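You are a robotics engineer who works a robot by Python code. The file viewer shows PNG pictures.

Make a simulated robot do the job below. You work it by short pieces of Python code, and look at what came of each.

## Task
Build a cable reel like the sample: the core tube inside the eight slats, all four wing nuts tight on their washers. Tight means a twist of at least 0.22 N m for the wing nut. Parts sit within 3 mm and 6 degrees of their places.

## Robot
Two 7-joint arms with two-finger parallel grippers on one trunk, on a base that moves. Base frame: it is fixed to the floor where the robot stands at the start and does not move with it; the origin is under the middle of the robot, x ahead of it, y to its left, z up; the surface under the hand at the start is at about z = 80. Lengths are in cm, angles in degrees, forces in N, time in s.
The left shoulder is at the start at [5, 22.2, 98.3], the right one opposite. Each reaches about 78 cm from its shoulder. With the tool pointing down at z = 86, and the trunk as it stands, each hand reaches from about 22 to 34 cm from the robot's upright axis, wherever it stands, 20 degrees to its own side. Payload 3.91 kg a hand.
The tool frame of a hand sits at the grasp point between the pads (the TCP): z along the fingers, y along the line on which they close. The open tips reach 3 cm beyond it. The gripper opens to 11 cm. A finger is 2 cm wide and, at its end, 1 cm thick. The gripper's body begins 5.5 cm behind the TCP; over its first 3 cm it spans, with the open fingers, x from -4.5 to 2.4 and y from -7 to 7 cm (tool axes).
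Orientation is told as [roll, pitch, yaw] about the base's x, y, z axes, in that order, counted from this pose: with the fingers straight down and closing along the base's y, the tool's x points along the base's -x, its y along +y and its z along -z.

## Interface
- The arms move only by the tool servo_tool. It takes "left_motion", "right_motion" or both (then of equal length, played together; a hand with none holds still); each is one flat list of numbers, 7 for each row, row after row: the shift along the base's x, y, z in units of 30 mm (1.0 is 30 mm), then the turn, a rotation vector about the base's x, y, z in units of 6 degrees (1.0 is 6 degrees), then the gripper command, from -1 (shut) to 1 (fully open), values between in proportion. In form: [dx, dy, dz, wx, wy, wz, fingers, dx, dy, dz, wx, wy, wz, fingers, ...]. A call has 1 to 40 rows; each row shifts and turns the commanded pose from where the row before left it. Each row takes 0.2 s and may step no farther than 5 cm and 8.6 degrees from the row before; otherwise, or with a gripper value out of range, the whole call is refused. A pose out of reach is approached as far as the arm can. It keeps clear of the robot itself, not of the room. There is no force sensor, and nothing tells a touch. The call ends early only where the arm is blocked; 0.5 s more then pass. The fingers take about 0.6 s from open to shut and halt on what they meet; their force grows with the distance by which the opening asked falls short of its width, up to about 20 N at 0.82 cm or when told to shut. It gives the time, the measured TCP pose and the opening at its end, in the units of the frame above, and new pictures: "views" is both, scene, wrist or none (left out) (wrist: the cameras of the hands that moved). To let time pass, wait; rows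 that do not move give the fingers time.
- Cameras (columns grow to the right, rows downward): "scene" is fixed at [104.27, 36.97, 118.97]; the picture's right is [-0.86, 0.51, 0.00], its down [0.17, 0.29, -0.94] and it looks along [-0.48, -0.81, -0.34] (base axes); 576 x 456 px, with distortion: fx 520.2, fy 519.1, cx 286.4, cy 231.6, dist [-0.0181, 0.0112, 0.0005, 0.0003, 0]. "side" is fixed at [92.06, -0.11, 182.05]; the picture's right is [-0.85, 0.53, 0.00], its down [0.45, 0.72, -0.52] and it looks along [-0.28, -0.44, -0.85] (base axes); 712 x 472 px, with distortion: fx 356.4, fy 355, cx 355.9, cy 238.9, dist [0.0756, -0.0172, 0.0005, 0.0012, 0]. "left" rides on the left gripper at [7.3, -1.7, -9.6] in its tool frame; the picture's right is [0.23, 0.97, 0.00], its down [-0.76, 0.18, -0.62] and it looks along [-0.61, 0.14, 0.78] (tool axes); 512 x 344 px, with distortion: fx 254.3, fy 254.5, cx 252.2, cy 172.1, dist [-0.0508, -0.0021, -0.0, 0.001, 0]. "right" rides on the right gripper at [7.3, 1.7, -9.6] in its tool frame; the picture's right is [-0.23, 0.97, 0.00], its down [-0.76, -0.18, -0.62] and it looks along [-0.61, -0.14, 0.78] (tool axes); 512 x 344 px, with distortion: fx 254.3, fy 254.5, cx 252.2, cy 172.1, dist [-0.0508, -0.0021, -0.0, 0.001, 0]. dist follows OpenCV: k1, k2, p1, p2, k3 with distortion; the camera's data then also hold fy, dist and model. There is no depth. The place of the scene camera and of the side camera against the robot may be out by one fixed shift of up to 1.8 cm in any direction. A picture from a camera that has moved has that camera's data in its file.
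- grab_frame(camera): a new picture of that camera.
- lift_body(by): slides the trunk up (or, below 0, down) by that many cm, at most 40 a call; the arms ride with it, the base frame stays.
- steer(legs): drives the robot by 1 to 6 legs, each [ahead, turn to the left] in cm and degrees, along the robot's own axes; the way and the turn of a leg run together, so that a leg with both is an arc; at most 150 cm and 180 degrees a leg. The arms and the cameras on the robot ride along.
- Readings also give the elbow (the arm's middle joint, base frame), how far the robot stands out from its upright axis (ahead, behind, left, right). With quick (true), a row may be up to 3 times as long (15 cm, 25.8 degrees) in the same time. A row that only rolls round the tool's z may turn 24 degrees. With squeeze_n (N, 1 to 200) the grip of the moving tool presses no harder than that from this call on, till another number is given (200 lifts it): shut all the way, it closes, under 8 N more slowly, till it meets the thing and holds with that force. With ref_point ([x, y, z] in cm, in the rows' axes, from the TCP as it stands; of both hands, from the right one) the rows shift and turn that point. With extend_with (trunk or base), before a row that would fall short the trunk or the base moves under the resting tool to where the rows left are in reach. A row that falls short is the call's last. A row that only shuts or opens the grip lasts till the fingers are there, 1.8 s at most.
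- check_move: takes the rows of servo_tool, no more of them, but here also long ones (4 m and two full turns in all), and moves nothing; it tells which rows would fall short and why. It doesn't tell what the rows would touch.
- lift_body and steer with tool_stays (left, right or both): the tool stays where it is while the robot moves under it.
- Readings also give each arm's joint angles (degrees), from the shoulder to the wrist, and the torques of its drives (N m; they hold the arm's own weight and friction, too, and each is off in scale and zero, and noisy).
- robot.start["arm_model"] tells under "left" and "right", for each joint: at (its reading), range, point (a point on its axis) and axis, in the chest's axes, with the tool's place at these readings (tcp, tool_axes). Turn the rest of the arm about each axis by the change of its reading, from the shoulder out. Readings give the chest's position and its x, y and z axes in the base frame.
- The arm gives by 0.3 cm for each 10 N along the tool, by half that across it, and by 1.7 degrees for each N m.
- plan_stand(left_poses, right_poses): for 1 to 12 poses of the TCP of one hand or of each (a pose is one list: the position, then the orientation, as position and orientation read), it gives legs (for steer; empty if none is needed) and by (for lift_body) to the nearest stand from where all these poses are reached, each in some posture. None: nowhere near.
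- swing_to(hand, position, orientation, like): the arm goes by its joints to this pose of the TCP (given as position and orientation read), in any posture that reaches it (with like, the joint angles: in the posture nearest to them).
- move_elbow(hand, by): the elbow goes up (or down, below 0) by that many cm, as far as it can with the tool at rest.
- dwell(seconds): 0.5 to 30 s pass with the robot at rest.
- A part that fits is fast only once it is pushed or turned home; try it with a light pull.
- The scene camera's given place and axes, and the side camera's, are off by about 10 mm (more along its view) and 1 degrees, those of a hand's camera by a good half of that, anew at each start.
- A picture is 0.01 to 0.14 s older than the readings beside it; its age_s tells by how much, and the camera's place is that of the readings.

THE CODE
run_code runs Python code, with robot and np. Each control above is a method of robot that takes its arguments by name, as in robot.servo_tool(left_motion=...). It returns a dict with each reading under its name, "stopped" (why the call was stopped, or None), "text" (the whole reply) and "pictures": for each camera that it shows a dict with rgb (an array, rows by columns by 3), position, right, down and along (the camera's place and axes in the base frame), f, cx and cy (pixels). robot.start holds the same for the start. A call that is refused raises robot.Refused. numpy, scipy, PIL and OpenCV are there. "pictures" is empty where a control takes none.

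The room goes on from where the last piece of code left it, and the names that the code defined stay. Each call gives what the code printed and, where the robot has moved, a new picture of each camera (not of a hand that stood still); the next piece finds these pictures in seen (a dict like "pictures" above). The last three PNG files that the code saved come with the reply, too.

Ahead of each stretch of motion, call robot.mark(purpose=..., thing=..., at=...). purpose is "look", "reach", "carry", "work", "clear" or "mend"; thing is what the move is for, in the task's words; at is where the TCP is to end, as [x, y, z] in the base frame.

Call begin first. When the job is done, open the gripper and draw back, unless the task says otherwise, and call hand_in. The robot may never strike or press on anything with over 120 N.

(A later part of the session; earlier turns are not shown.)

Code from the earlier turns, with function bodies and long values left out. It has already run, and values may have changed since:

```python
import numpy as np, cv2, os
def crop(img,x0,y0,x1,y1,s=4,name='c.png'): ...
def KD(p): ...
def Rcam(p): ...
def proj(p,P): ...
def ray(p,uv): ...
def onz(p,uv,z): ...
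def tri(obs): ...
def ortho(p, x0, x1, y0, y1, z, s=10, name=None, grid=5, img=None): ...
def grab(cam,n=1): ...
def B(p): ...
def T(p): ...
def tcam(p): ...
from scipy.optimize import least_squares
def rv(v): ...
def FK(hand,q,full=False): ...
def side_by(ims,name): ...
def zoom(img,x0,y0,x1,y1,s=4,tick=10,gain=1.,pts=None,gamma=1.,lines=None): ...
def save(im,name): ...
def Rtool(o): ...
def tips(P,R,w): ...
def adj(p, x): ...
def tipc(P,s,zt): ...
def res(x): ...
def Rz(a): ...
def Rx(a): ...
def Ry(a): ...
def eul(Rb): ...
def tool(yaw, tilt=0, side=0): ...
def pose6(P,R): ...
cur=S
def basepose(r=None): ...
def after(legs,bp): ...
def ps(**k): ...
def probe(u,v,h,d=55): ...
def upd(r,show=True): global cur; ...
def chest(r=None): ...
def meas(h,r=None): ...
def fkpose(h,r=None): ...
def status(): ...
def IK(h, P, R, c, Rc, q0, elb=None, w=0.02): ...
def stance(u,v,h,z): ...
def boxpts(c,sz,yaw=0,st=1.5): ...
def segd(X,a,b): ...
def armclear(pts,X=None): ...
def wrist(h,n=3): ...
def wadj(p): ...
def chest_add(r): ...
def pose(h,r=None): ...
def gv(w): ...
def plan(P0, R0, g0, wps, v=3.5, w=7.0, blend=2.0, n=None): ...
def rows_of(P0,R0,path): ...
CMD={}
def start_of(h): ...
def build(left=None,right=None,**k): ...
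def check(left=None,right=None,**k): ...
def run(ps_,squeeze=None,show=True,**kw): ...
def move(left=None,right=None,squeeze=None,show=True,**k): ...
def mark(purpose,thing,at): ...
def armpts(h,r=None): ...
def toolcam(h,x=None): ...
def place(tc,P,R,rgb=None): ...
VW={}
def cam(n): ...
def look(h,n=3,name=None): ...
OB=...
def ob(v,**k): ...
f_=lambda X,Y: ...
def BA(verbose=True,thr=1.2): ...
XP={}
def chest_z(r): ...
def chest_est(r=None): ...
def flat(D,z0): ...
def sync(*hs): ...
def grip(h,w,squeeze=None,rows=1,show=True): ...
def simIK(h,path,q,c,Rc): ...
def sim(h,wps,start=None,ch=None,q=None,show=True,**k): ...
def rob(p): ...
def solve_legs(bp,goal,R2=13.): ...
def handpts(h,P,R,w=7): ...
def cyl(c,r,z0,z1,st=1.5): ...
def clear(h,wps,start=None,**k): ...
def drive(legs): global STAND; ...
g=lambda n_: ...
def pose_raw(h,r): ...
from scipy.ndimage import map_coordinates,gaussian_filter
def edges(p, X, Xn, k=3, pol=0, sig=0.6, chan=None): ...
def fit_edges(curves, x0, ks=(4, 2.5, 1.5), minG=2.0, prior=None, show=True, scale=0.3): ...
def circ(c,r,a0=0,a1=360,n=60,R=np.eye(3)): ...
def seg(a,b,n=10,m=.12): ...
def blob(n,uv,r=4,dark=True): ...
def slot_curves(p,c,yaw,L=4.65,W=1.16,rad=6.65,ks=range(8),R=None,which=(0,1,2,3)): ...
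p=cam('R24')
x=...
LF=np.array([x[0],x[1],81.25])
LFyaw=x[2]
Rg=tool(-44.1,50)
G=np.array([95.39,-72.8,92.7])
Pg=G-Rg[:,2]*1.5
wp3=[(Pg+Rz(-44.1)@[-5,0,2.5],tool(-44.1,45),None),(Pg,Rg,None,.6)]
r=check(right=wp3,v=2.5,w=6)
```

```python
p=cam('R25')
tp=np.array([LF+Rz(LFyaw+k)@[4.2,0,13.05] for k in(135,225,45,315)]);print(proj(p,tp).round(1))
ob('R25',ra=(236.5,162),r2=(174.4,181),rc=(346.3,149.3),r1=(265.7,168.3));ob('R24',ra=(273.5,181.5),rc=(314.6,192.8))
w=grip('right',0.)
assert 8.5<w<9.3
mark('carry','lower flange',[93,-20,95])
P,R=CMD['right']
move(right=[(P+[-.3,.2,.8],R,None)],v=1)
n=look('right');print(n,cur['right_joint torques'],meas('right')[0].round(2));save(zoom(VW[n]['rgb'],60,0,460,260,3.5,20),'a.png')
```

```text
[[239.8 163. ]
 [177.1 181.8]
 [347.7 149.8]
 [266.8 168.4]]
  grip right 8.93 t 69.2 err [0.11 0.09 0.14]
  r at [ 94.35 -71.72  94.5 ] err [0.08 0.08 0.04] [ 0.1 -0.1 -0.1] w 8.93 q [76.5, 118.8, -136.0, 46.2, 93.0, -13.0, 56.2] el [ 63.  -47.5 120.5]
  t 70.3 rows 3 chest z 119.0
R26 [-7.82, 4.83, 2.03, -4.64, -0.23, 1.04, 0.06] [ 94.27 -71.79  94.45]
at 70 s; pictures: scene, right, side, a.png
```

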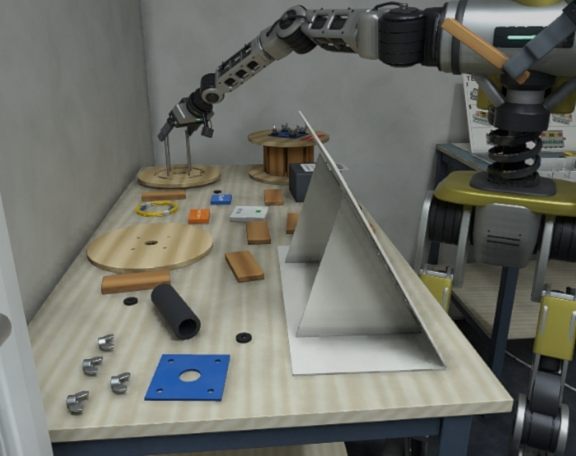

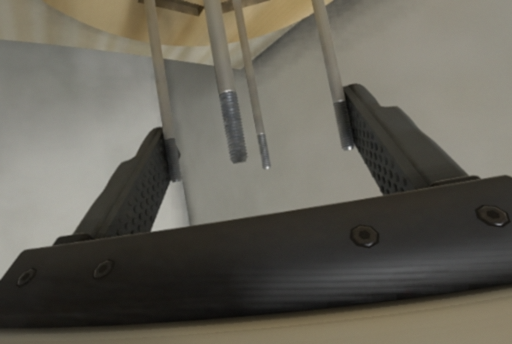

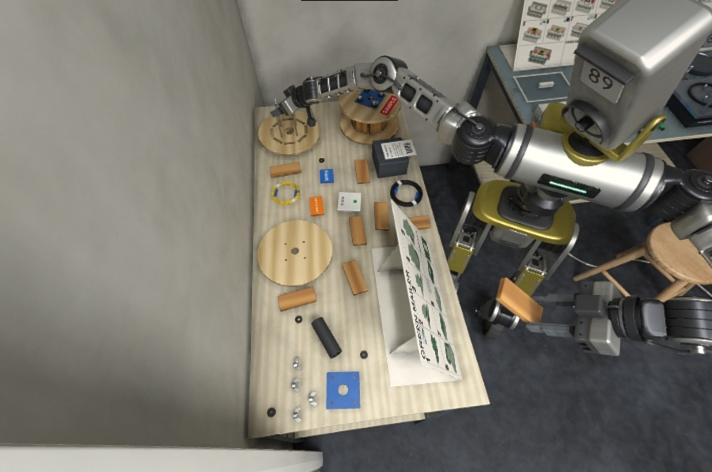

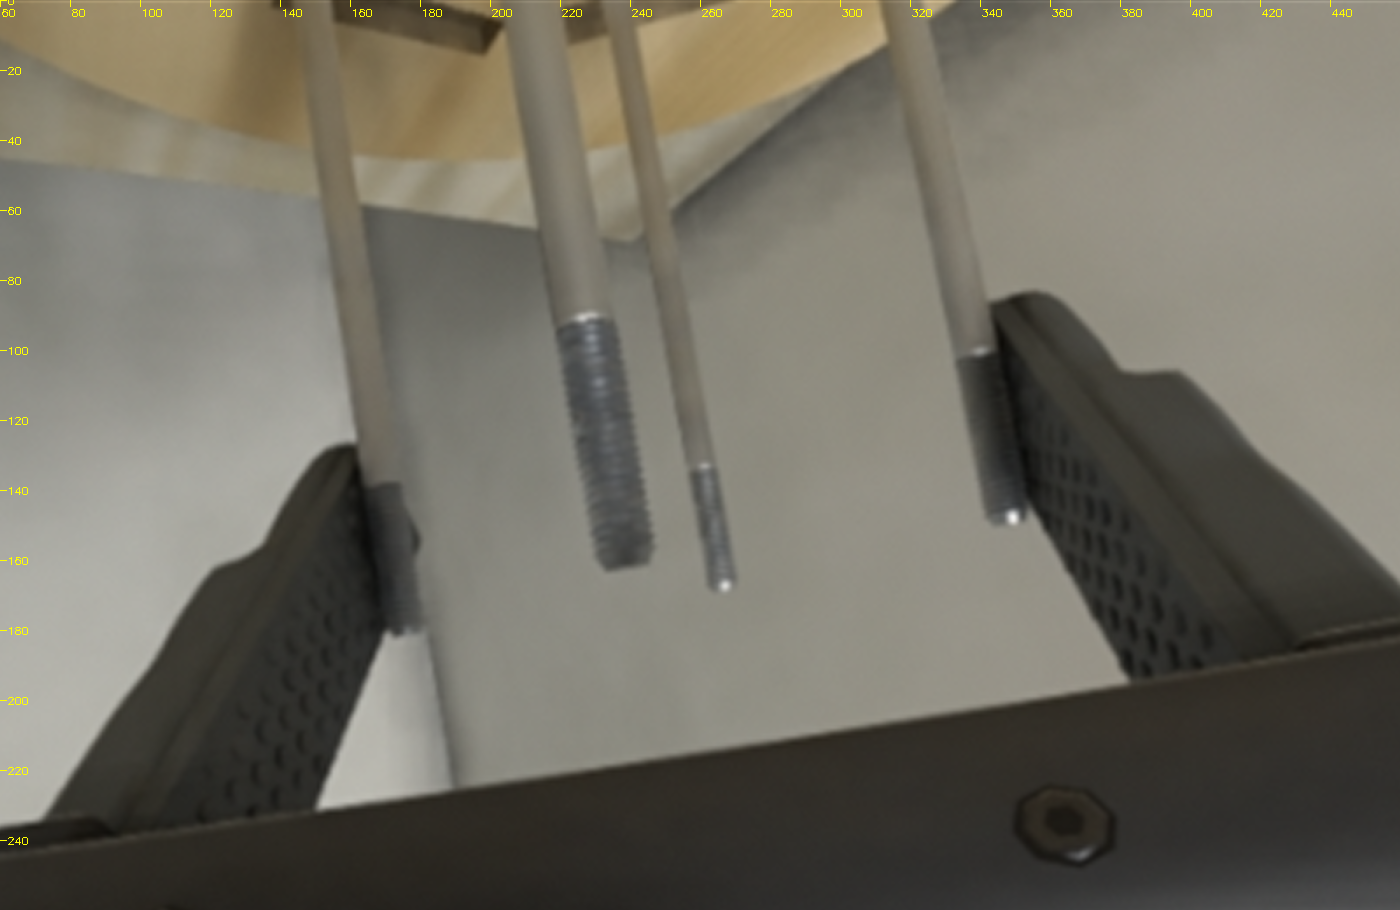

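```python
Pc=np.array([94.6,-71.95,93.81]);offs=Rg.T@(LF-Pc)   # flange top centre in tool axes
def at_lf(c,yaw): 
    R=tool(yaw,50);return np.array(c)-R@offs,R
sync('right')
wp=[(*at_lf([93,-69.5,86.5],-42),None),(*at_lf([91,-48,87],-12),None),(*at_lf([93,-26,86.5],33),None),(*at_lf([93.8,-19.2,84],45),None,.7),(*at_lf([93.8,-19.2,82.42],45),None,.3)]
sim('right',wp,v=2.6,w=5,blend=3);clear('right',wp);r=check(right=wp,v=2.6,w=5,blend=3)
wp_=[(*at_lf([93,-69.5,86.5],-44),None),(*at_lf([91,-48,87],-44),None),(*at_lf([93,-26,86.5],-45),None),(*at_lf([93.8,-19.2,84],-45),None,.7),(*at_lf([93.8,-19.2,82.42],-45),None,.3)]
sim('right',wp_,v=2.6,w=5,blend=3);clear('right',wp_);r=check(right=wp_,v=2.6,w=5,blend=3)
```

```text
right 29 rows; end q [ 54. 116. -95. 105.  23.   0.  74.] maxerr 0.02 min [  50.  116. -135.   48.   23.  -24.   60.] max [ 73. 143. -92. 113.  92.   0.  91.] el [ 66. -45. 126.] sign 15.5
right {'sign': 16.9, 'dbox': 13.9, 'sample': 11.2, 'wall': 11.3, 'zmin': 92.1}
29 rows: every row is in reach
right 29 rows; end q [ 55.  85. -75. 100.  41. -99. 124.] maxerr 0.02 min [  54.   85. -135.   48.   41. -100.   60.] max [ 73. 134. -74. 114.  91. -10. 124.] el [ 74. -34. 117.] sign 8.1
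right {'sign': 13.4, 'dbox': 17.8, 'sample': 11.2, 'wall': 11.3, 'zmin': 92.1}
29 rows: every row is in reach
at 70 s; pictures: scene, side
```

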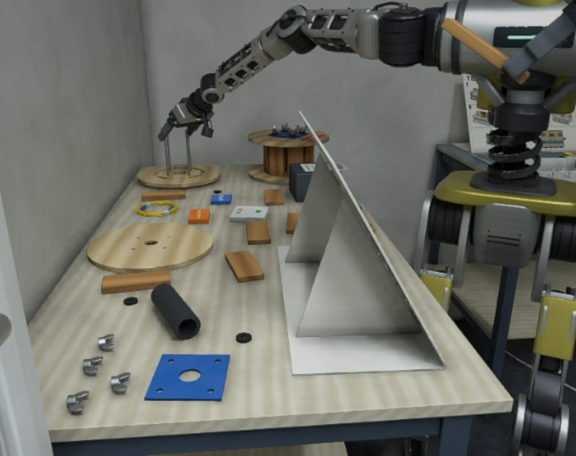

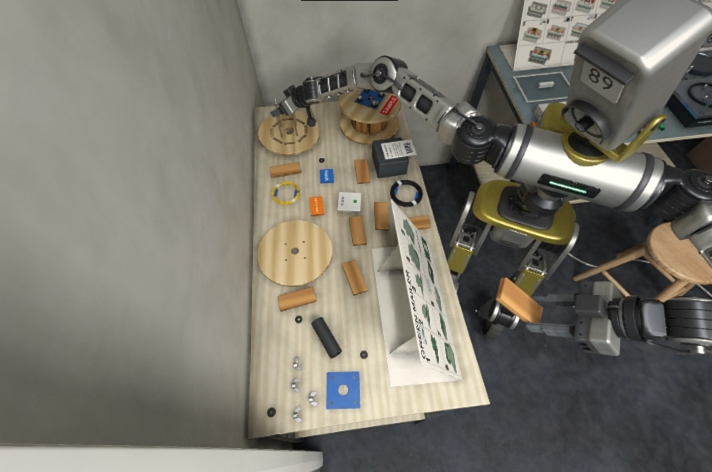

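```python
mark('carry','lower flange',at_lf([93.8,-19.2,82.42],-45)[0])
move(right=wp_[:4],v=2.6,w=5,blend=3)
n=look('right');print(n);save(zoom(VW[n]['rgb'],60,0,460,260,3.5,20),'a.png')
```

```text
r at [ 93.03 -18.41  96.72] err [ 0.01 -0.07  0.16] [-0.2 -0.2  0.2] w 8.93 q [57.4, 85.9, -74.9, 101.0, 41.7, -100.9, 122.6] el [ 73.9 -34.4 117.2]
  t 76.0 rows 27 chest z 119.05
R27
at 76 s; pictures: scene, right, side, a.png
```

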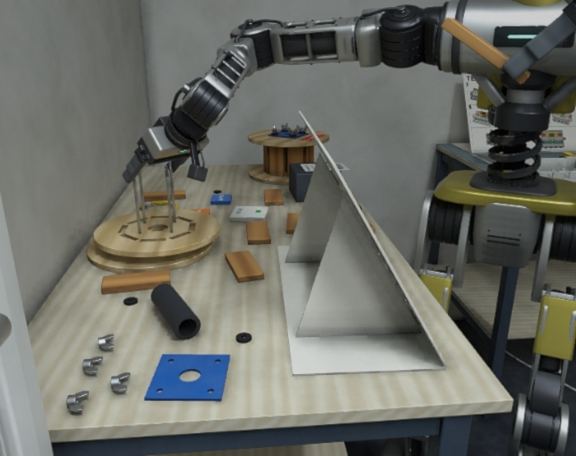

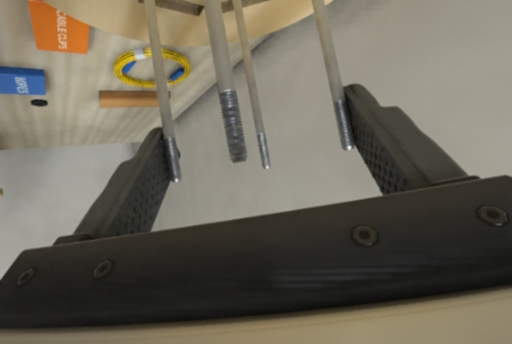

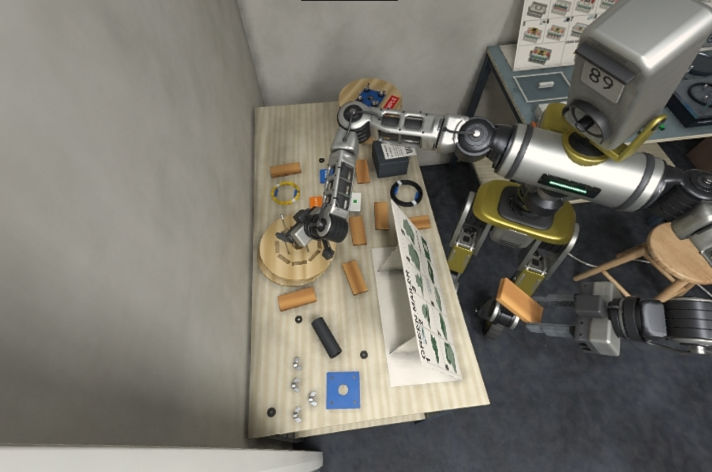

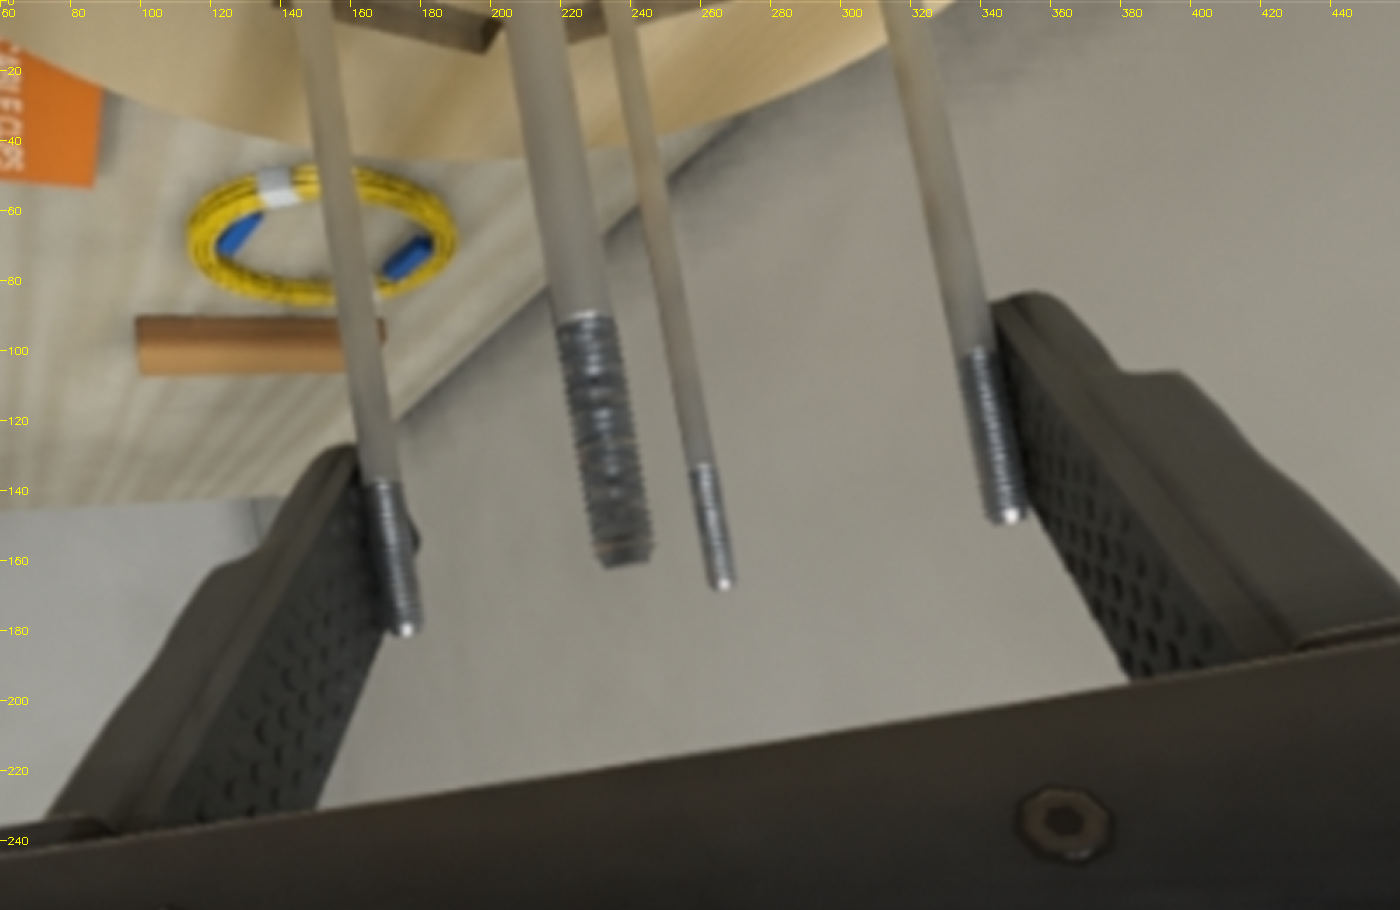

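```python
sync('right');P,R=CMD['right']
move(right=[([P[0],P[1],94.98],tool(-45,50),None)],v=.8)
grip('right',10.8)
mark('clear','lower flange',[88,-17,106])
P,R=CMD['right']
wp=[(P+[-1,1,4.5],tool(-45,48),None),([88,-17,105],tool(-15,5),9)]
sim('right',wp);clear('right',wp)
move(right=wp)
nD=look('right',4);print(nD)
p=cam(nD)
save(zoom(VW[nD]['rgb'],100,0,440,240,4,20),'a.png')
x=fit_edges(lambda x:slot_curves(p,[x[0],x[1],82.42],x[2],x[3],x[4],x[5]),[93.8,-19.2,0,4.6,1.2,6.6],ks=(4,2.5,1.5,1.2))
```

```text
r at [ 93.09 -18.4   94.98] err [0.06 0.01 0.  ] [-0.2 -0.2 -0.3] w 8.93 q [55.7, 84.5, -75.8, 99.2, 41.3, -99.2, 124.5] el [ 74.2 -33.6 116.8]
  t 77.3 rows 5 chest z 119.05
  grip right 10.86 t 77.9 err [ 0.04  0.15 -0.21]
right 11 rows; end q [ 70. 101. -64. 100.  90. -94.  75.] maxerr 0.02 min [  57.   85.  -75.  100.   42. -103.   75.] max [ 70. 101. -64. 107.  90. -93. 124.] el [ 70. -40. 121.] sign 8.2
right {'sign': 10.6, 'dbox': 32.8, 'sample': 44.7, 'wall': 10.2, 'zmin': 93.1}
  r at [ 88.03 -16.88 104.81] err [ 0.03  0.12 -0.19] [ 0.2 -0.  -0.1] w 9.04 q [73.9, 100.6, -68.4, 100.0, 89.1, -93.7, 74.7] el [ 70.4 -40.4 120.9]
  t 80.6 rows 11 chest z 119.31
R28
  fit [ 9.3980e+01 -1.9174e+01  5.3000e-02  4.6250e+00  1.2320e+00  6.5940e+00] n 170 med px 0.08
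at 81 s; pictures: scene, right, side, a.png
```

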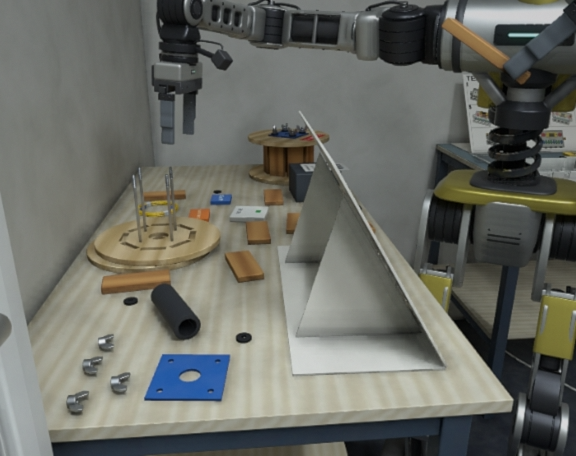

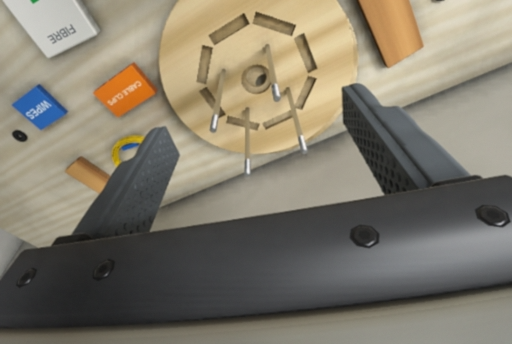

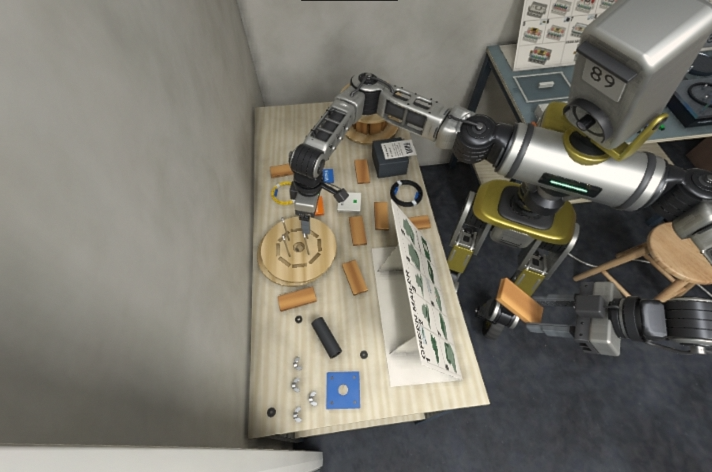

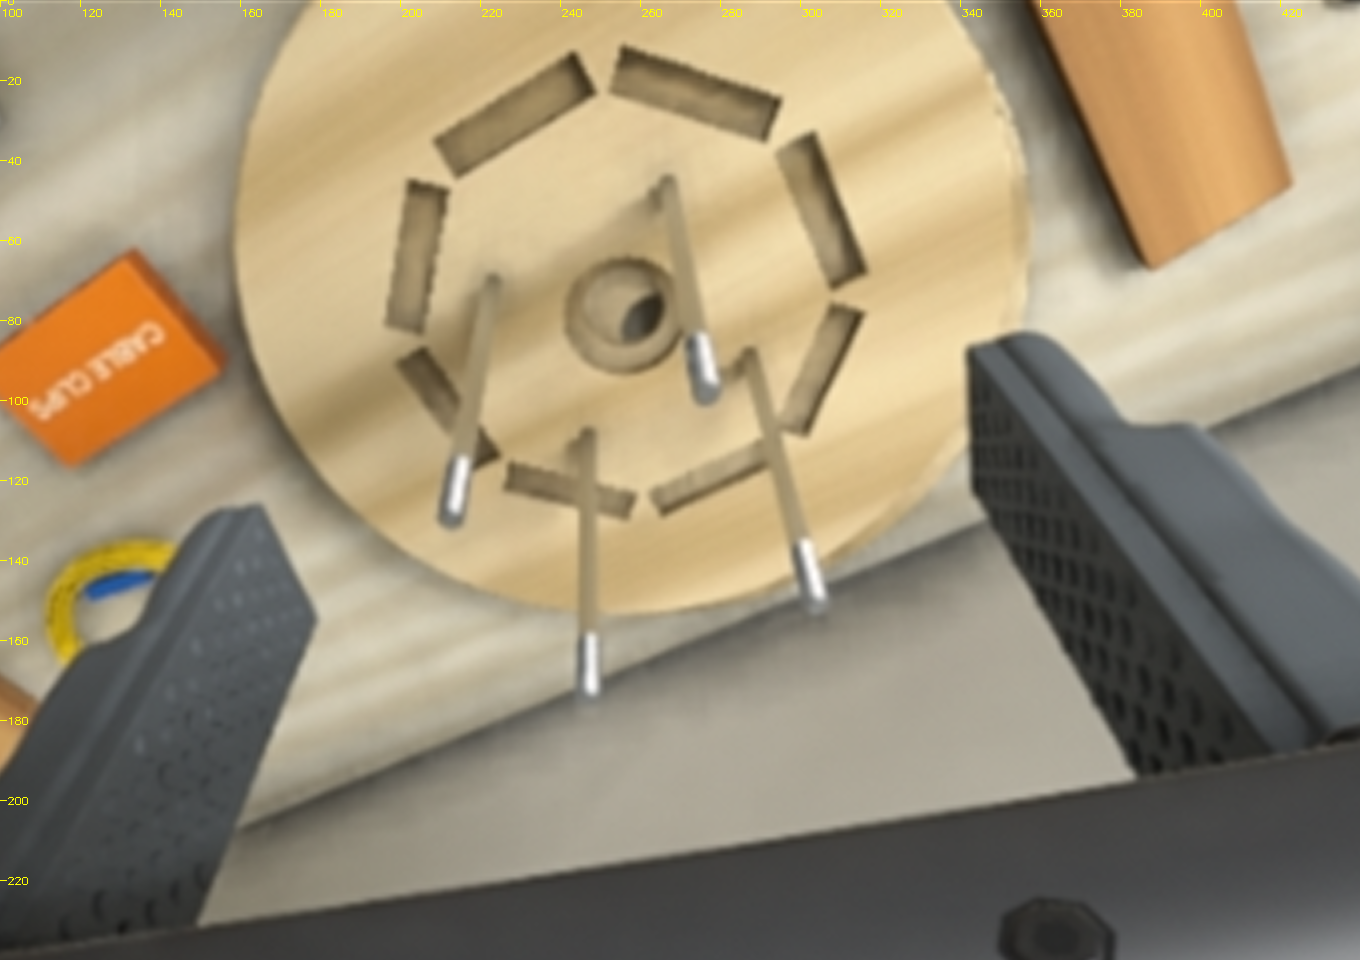

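```python
np.set_printoptions(suppress=True,linewidth=200)
LF=np.array([93.98,-19.17,82.42]);LFyaw=.05
SL,SW,ST=11.0,4.56,1.15
def box_lines(p,C,R,L=None,W=None,T_=None):
    # slat axes: R[:,0] length, R[:,1] width, R[:,2] thickness; C centre
    h=np.array([L or SL,W or SW,T_ or ST])/2;out=[]
    for ax in range(3):
        o=[i for i in range(3) if i!=ax]
        for a in(-1,1):
            for b in(-1,1):
                X=np.zeros((8,3));X[:,ax]=np.linspace(-1,1,8);X[:,o[0]]=a;X[:,o[1]]=b
                out.append(proj(p,C+(X*h)@R.T))
    return out
Pp,Rp=np.array([101.61,13.67,83.18]),tool(77.2,12)
Rs=Rz(77.2);C=np.array([101.43,12.55,80.1+ST/2])+Rs[:,0]*SL/2
Ct,Rst=Rp.T@(C-Pp),Rp.T@Rs;Ct[1]=0;print(Ct,Rst.round(3))
n=look('left',4);tc=toolcam('left');tc['rgb']=VW[n]['rgb']
side_by([zoom(tc['rgb'],180,100,325,250,6,10,gamma=.8),zoom(tc['rgb'],180,100,325,250,6,10,gamma=.8,lines=box_lines(tc,Ct,Rst))],'a.png')
```

```text
[-3.75168493  0.          3.35840844] [[-0.978 -0.    -0.208]
 [ 0.     1.     0.   ]
 [ 0.208  0.    -0.978]]
at 81 s; pictures: a.png
```

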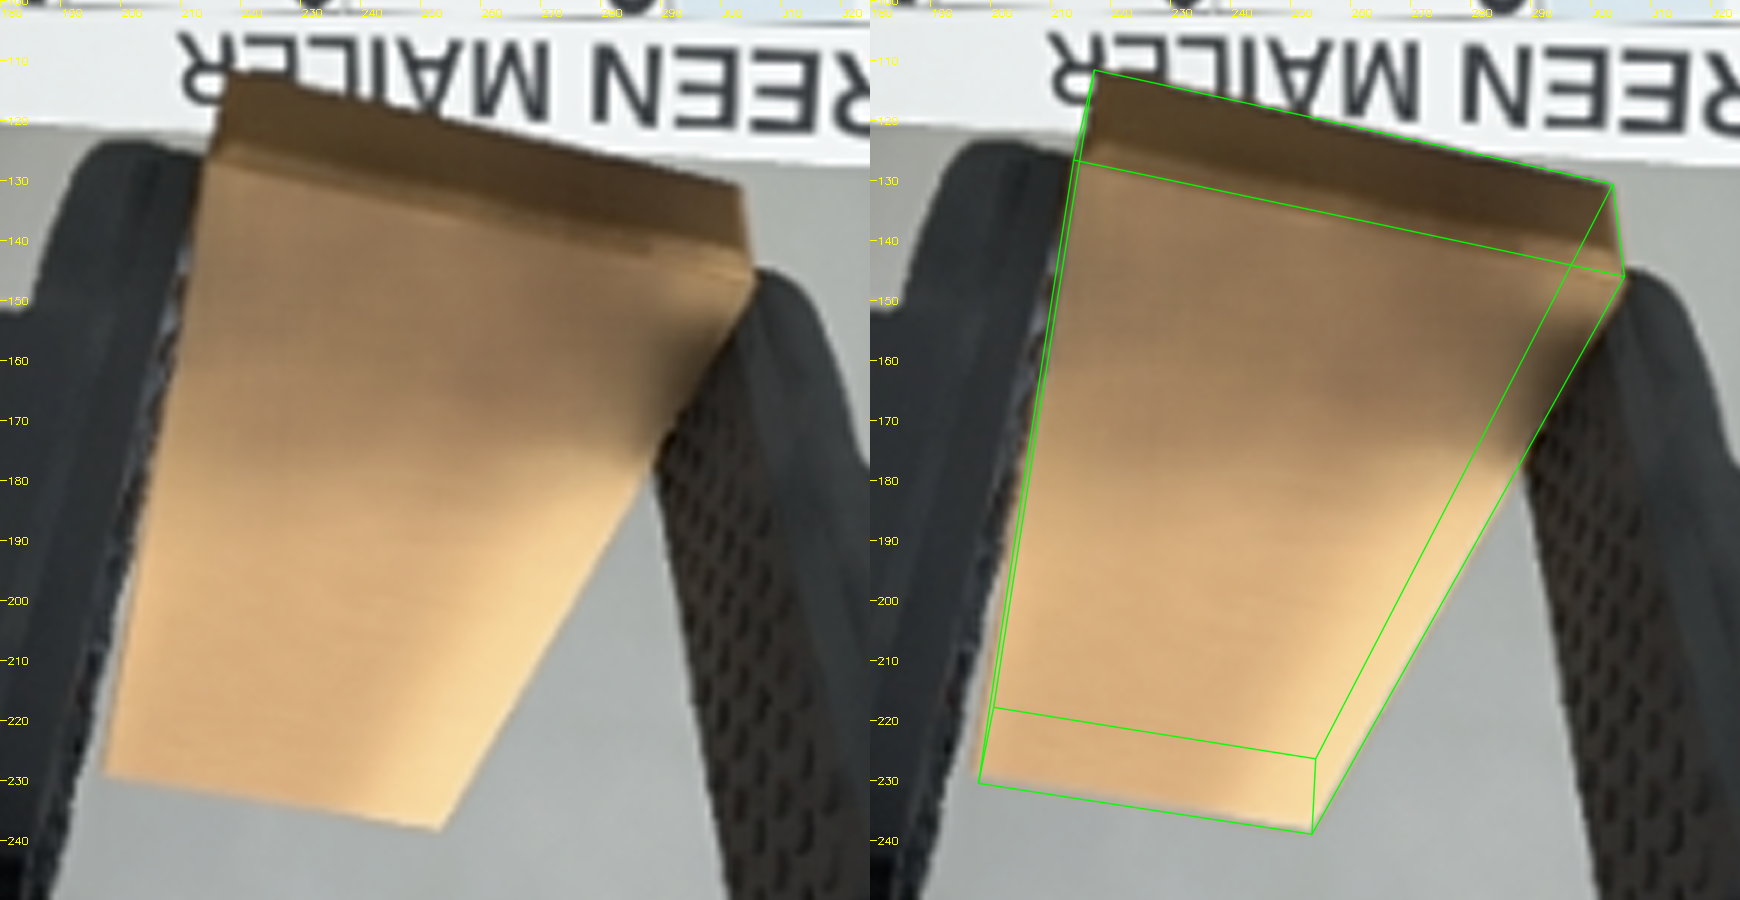

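```python
sync()
PV=np.array([58,0,112.]);RV=tool(0,90)
C=PV+RV@Ct;Rs=RV@Rst;e=Rs[:,0];top=C+e*SL/2;Rh=tool(0,-12);print(top,e,Rh[:,2])
Ph=top+e*.6
wl=[([50,12,116],tool(-15,68),None),(PV,RV,None)]
wr=[([80,-11,120],tool(-8,0),7.5),(Ph+e*5+[3,0,0],Rh,6.6),(Ph+e*3.4,Rh,None,.6)]
sim('left',wl);clear('left',wl);sim('right',wr);clear('right',wr)
r=check(left=wl,right=wr)
if 'every row' in r['text']:
    mark('reach','slat in the left hand',Ph)
    move(left=wl,right=wr)
    n=look('right');p=cam(n);Pl,Rl=pose('left');C=Pl+Rl@Ct;Rs=Rl@Rst
    side_by([zoom(p['rgb'],170,20,340,200,5,10,gamma=.8),zoom(p['rgb'],170,20,340,200,5,10,gamma=.8,lines=box_lines(p,C,Rs))],'a.png')
```

```text
[ 62.50192274   0.         121.13149674] [0.20791169 0.         0.9781476 ] [-0.20791169  0.         -0.9781476 ]
left 11 rows; end q [ 47.   1. -79. 122. -12. -54.  54.] maxerr 0.01 min [ 47.   1. -79. 105. -12. -68. -20.] max [ 89.  37. -67. 129. 110. -40.  54.] el [20. 18. 99.] sign 16.8
left {'sign': 7.4, 'dbox': 43.9, 'sample': 59.6, 'wall': 48.6, 'zmin': 101.5}
right 15 rows; end q [-11. 132.  35. 104. 147. -95.  94.] maxerr 0.02 min [ -11.   94.  -67.   98.   89. -113.   75.] max [ 81. 132.  35. 104. 147. -95.  94.] el [ 68. -29. 139.] sign 14.7
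right {'sign': 12.0, 'dbox': 34.4, 'sample': 46.4, 'wall': 17.6, 'zmin': 102.5}
15 rows: every row is in reach
  l at [ 57.94  -0.11 112.04] err [-0.06 -0.11  0.04] [ 0.3  0.2 -0.1] w 4.5 q [47.7, 0.7, -78.7, 122.3, -11.2, -54.3, 53.7] el [20.5 18.3 99.5]
  r at [ 63.23  -0.13 125.06] err [-0.1  -0.13  0.01] [-0.2  0.1  0.3] w 6.67 q [-10.5, 132.3, 34.8, 103.9, 147.3, -95.1, 94.3] el [ 67.4 -28.5 139.1]
  t 84.8 rows 15 chest z 119.04
at 85 s; pictures: scene, right, left, side, a.png
```

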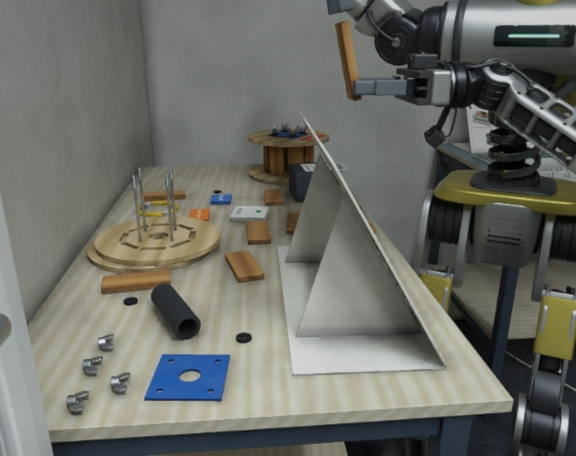

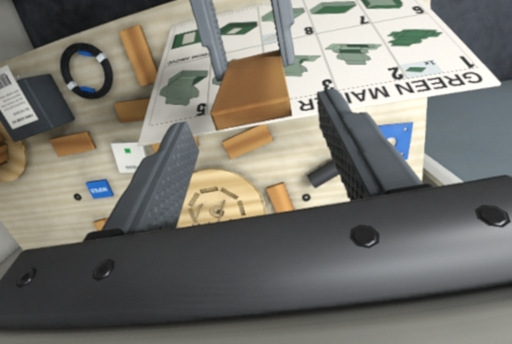

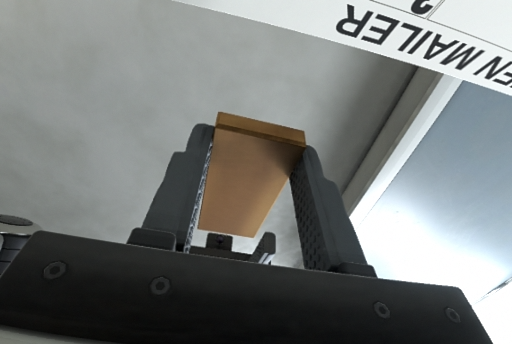

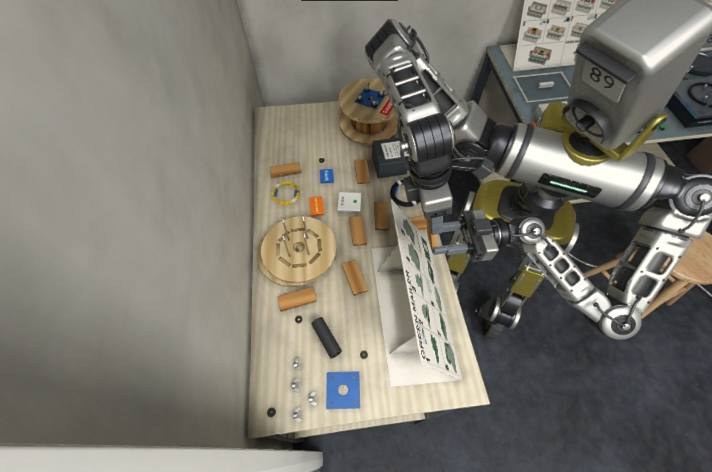

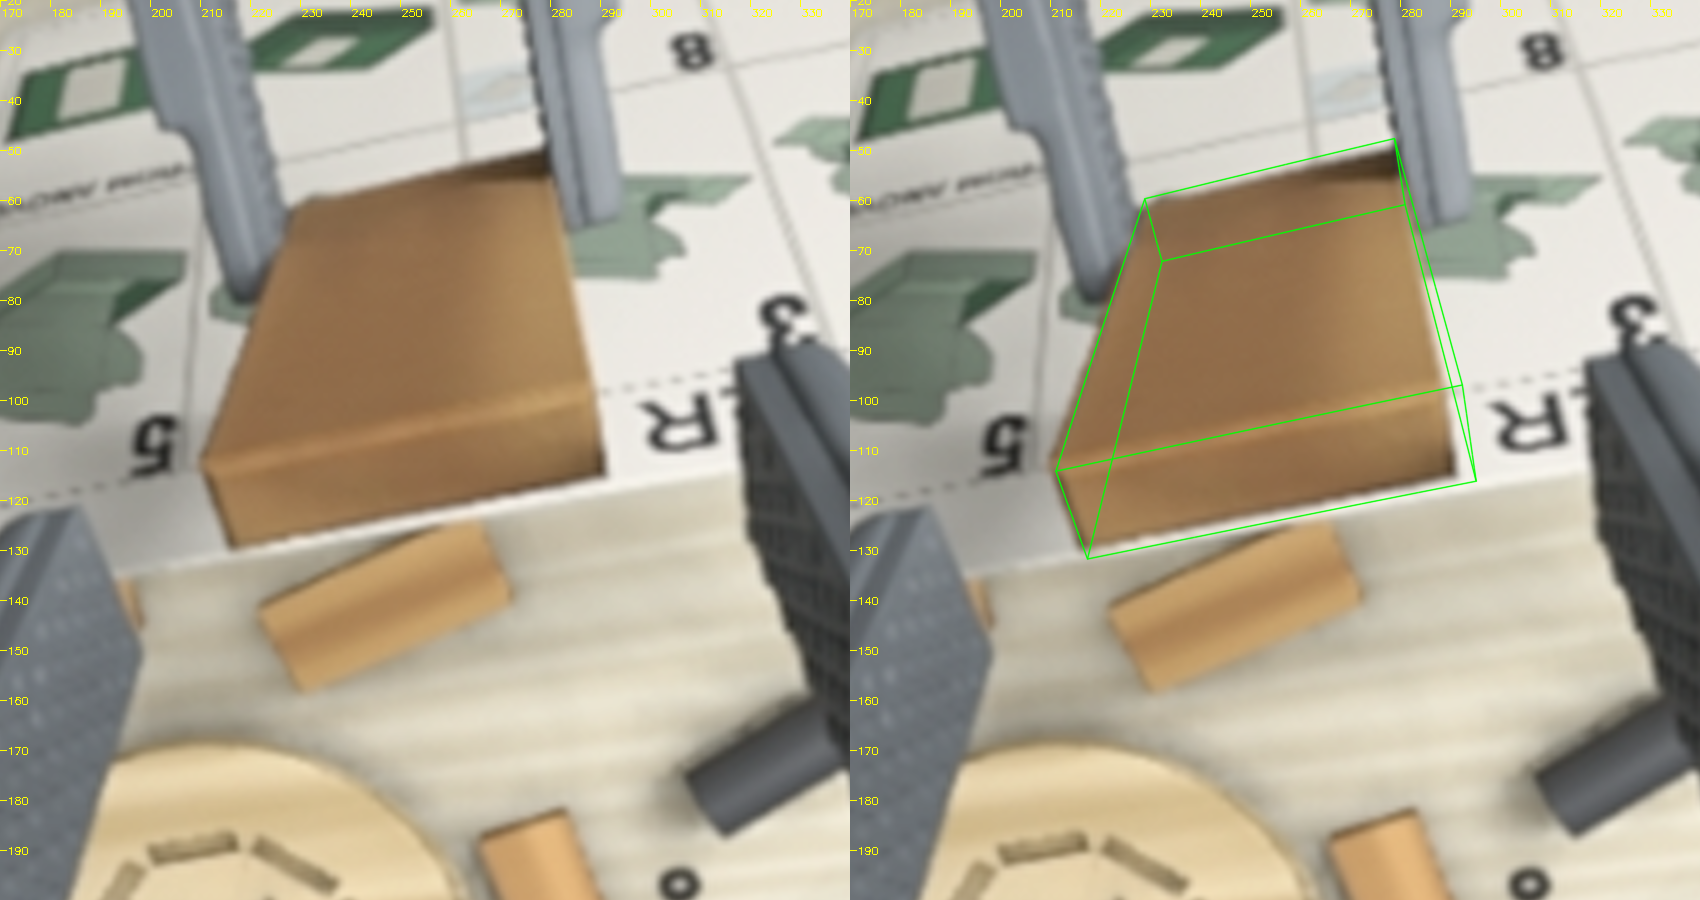

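```python
SL=10.85
P,R=CMD['right']
move(right=[(P+R@[0,-.05,3.55],R,5.8)],v=1.5)
w=grip('right',0.);assert 4.3<w<4.7
n=look('right');VW[n]['tag']='S8 both';print(n)
grip('left',6.5)
def slotpose(k): 
    a=LFyaw+45*k;return LF+Rz(a)@[6.6,0,0],a
c1,a1=slotpose(1)
Ri=tool(45);hz=SL+.6   # TCP to slat bottom
P,R=CMD['right']
wr=[(P+[4,0,1.5],R,None,.7),([78,-5,122],tool(10),None),([95,-12.5,111],tool(40),None),(c1+[0,0,hz+13.8],Ri,None),(c1+[0,0,hz+1.6],Ri,None,.8)]
sim('right',wr);clear('right',wr);r=check(right=wr)
if 'every row' in r['text']:
    mark('carry','slat 1',c1+[0,0,hz-.4])
    move(right=wr)
    n=look('right',4);print(n);save(zoom(VW[n]['rgb'],170,10,350,180,7,10,gamma=.8),'a.png')
```

```text
r at [ 62.66  -0.12 121.57] err [ 0.07 -0.07 -0.  ] [-0.1  0.1  0.2] w 5.84 q [-11.2, 130.3, 32.9, 110.0, 144.8, -89.5, 95.9] el [ 68.3 -28.9 138.4]
  t 86.3 rows 5 chest z 119.03
  grip right 4.51 t 87.2 err [ 0.06 -0.13  0.02]
R31
  grip left 6.49 t 87.8 err [-0.04 -0.12  0.05]
right 20 rows; end q [-54. 108.  24.  59. 117. -70. -10.] maxerr 0.01 min [ -54.  107.   21.   59.  106. -102.  -10.] max [ -8. 130.  33. 109. 145. -70.  95.] el [ 75. -29. 123.] sign 12.7
right {'sign': 12.6, 'dbox': 38.3, 'sample': 48.9, 'wall': 4.9, 'zmin': 92.5}
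20 rows: every row is in reach
  r at [ 98.71 -14.47  95.44] err [ 0.07  0.03 -0.03] [-0.3 -0.1 -0.1] w 4.51 q [-54.2, 108.4, 23.4, 58.2, 117.2, -69.7, -9.7] el [ 75.4 -28.8 123.7]
  t 92.3 rows 20 chest z 119.03
R32
at 92 s; pictures: scene, right, left, side, a.png
```

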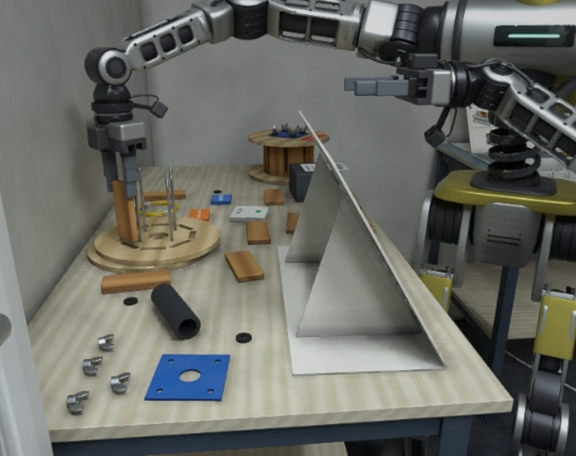

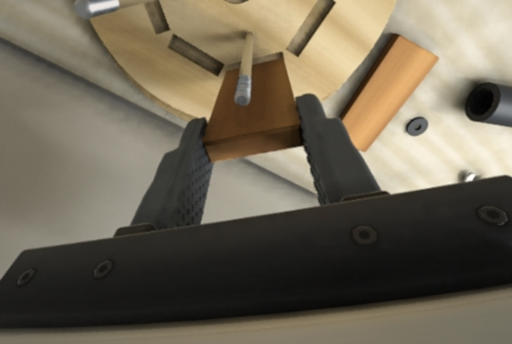

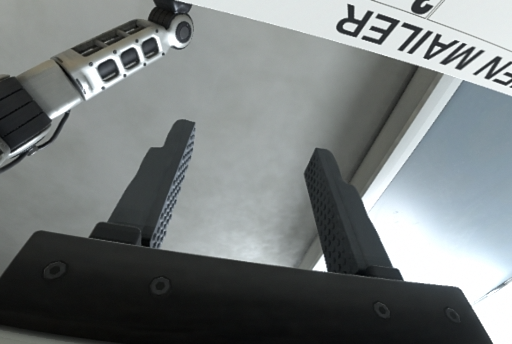

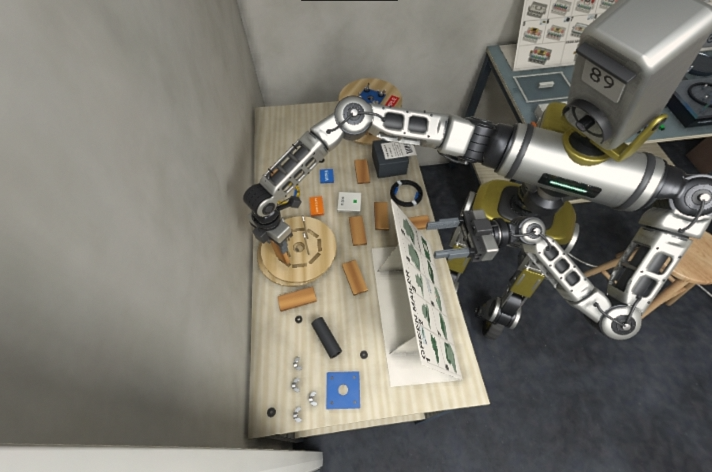

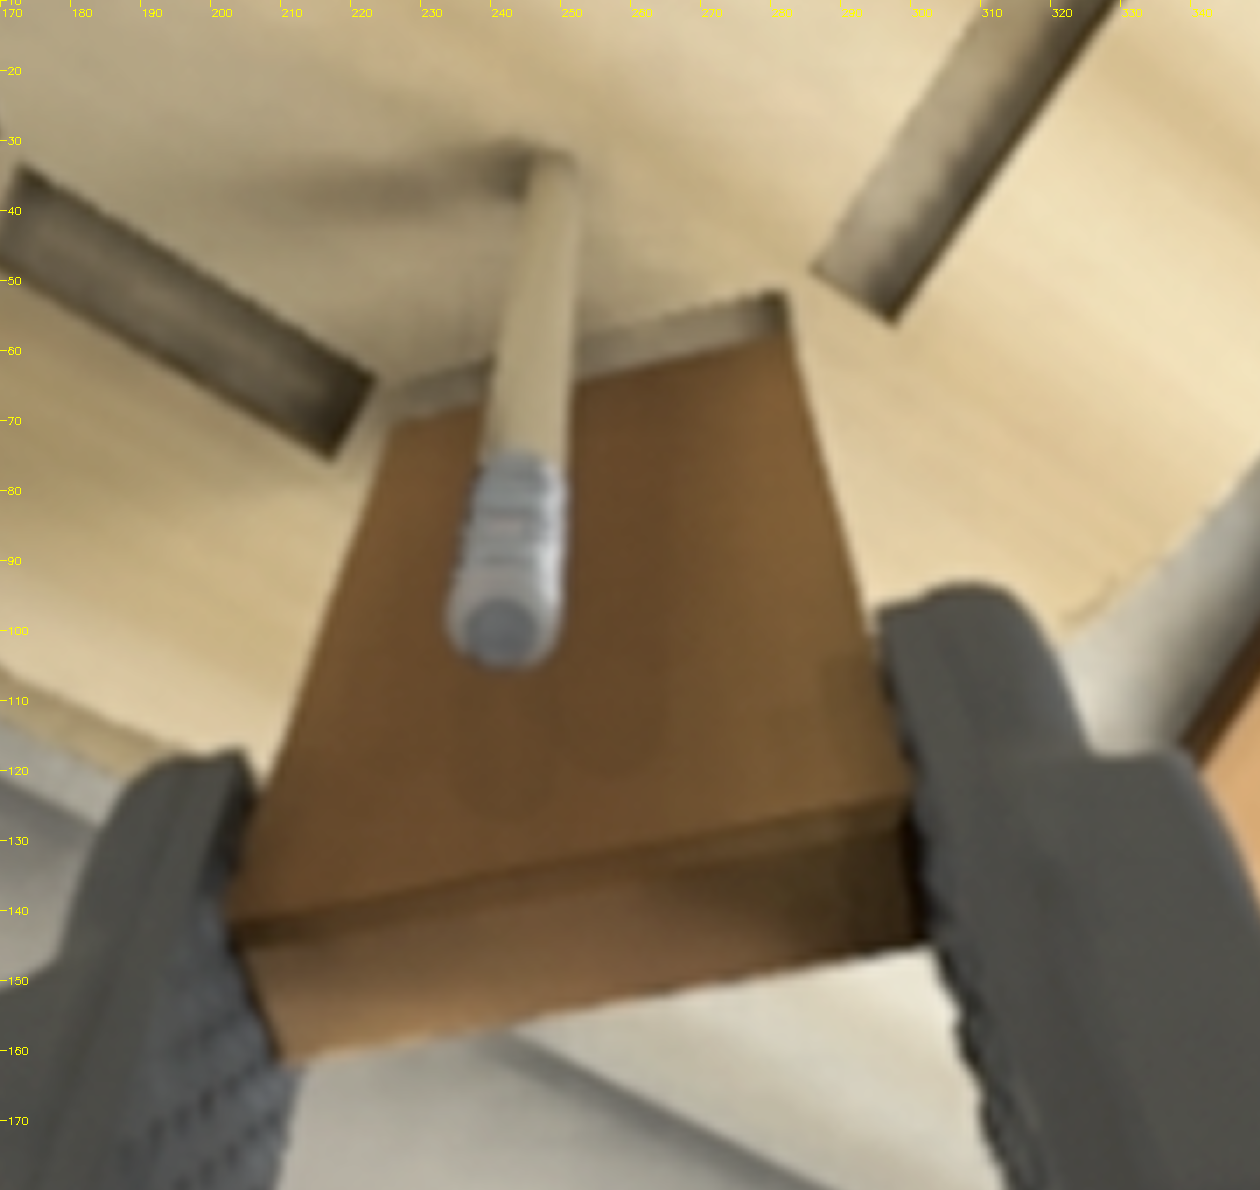

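```python
SL,SW,ST,SC=10.85,4.58,1.16,.15
def slat_geom(x,kind):
    # in tool axes: top centre, axes (X across the camera side, Y closing, Z length), half sizes
    Rm=rv(np.radians(x[3:6]));hx,hy=(ST/2,SW/2) if kind=='w' else (SW/2,ST/2)
    return np.array(x[:3]),Rm,hx,hy
def slat_curves(tc,x,kind,L=None):
    t,Rm,hx,hy=slat_geom(x,kind);L=L or SL;f=lambda a,b,c:t+Rm@[a,b,c];cs_=[]
    if kind=='w':
        for s in(-1,1): cs_.append((tc,*seg(f(hx,s*hy,3.5),f(hx,s*hy,L-SC),14,.06)))
        cs_.append((tc,*seg(f(hx,-hy,L-SC),f(hx,hy,L-SC),14,.08)))
        cs_.append((tc,*seg(f(hx,-hy,SC),f(hx,hy,SC),8,.1)))
        cs_.append((tc,*seg(f(-hx+SC,-hy,0),f(-hx+SC,hy,0),10,.1)))
    else:
        cs_.append((tc,*seg(f(hx,-hy,1),f(hx,-hy,L-SC),16,.06)))
        cs_.append((tc,*seg(f(hx,hy,1),f(hx,hy,L-SC),16,.06)))
        cs_.append((tc,*seg(f(hx,-hy,L-SC),f(hx,hy,L-SC),6,.25)))
        cs_.append((tc,*seg(f(hx,-hy,SC),f(hx,hy,SC),4,.25)))
        cs_.append((tc,*seg(f(-hx+SC,-hy,0),f(-hx+SC,hy,0),5,.25)))
    return cs_
def tcv(n): 
    tc=toolcam(VW[n]['cam']);tc['rgb']=VW[n]['rgb'];return tc
def fit_slat(n,kind,x0=(0,0,.6,0,0,0),ks=(4,2.5,1.5),sg=(.3,.06,.2,.5,2,.5)):
    tc=tcv(n);x0=np.array(x0,float)
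    return fit_edges(lambda x:slat_curves(tc,x,kind),x0,ks,prior=lambda y:(y-x0)/np.array(sg)*1.5)
def cl(cs_): return [proj(c[0],c[1]) for c in cs_]
def fit_reel(n,ks,z=None,k=(2.5,1.5,1.2),which=(0,1,2,3)):
    p=cam(n);z=z or LF[2];x0=np.array([LF[0],LF[1],LFyaw])
    x=fit_edges(lambda x:slot_curves(p,[x[0],x[1],z],x[2],4.62,1.23,6.6,ks,which=which),x0,k,prior=lambda y:(y-x0)/[.3,.3,1.])
    return np.array([x[0],x[1],z]),x[2]
xs=fit_slat('R32','w')
c_,y_=fit_reel('R32',[0,2,7])
p=cam('R32');P,R=VW['R32']['P'],VW['R32']['R']
t_,Rm,hx,hy=slat_geom(xs,'w');bot=P+R@(t_+Rm@[0,0,SL]);sl=c_+Rz(y_+45)@[6.6,0,0]
print('bottom',bot.round(3),'slot',sl.round(3),'d (radial,tang,z)',(Rz(45).T@(bot-sl)).round(3),'axis',(R@Rm)[:,2].round(4),'yaw',np.degrees(np.arctan2(*(R@Rm)[:,1][[1,0]]))-90)
save(zoom(VW['R32']['rgb'],160,0,350,180,7,10,gamma=.8,lines=cl(slat_curves(tcv('R32'),xs,'w'))+cl(slot_curves(p,c_,y_,4.62,1.23,6.6,[0,1,2,7]))),'a.png')
```

```text
fit [-0.008 -0.042  0.763 -1.052  0.124 -0.034] n 62 med px 0.11
  fit [ 93.876 -19.063   0.162] n 53 med px 0.11
bottom [ 98.614 -14.421  83.827] slot [ 98.53  -14.383  82.42 ] d (radial,tang,z) [ 0.033 -0.086  1.407] axis [-0.0125  0.0068 -0.9999] yaw 44.89222539726708
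at 92 s; pictures: a.png
```

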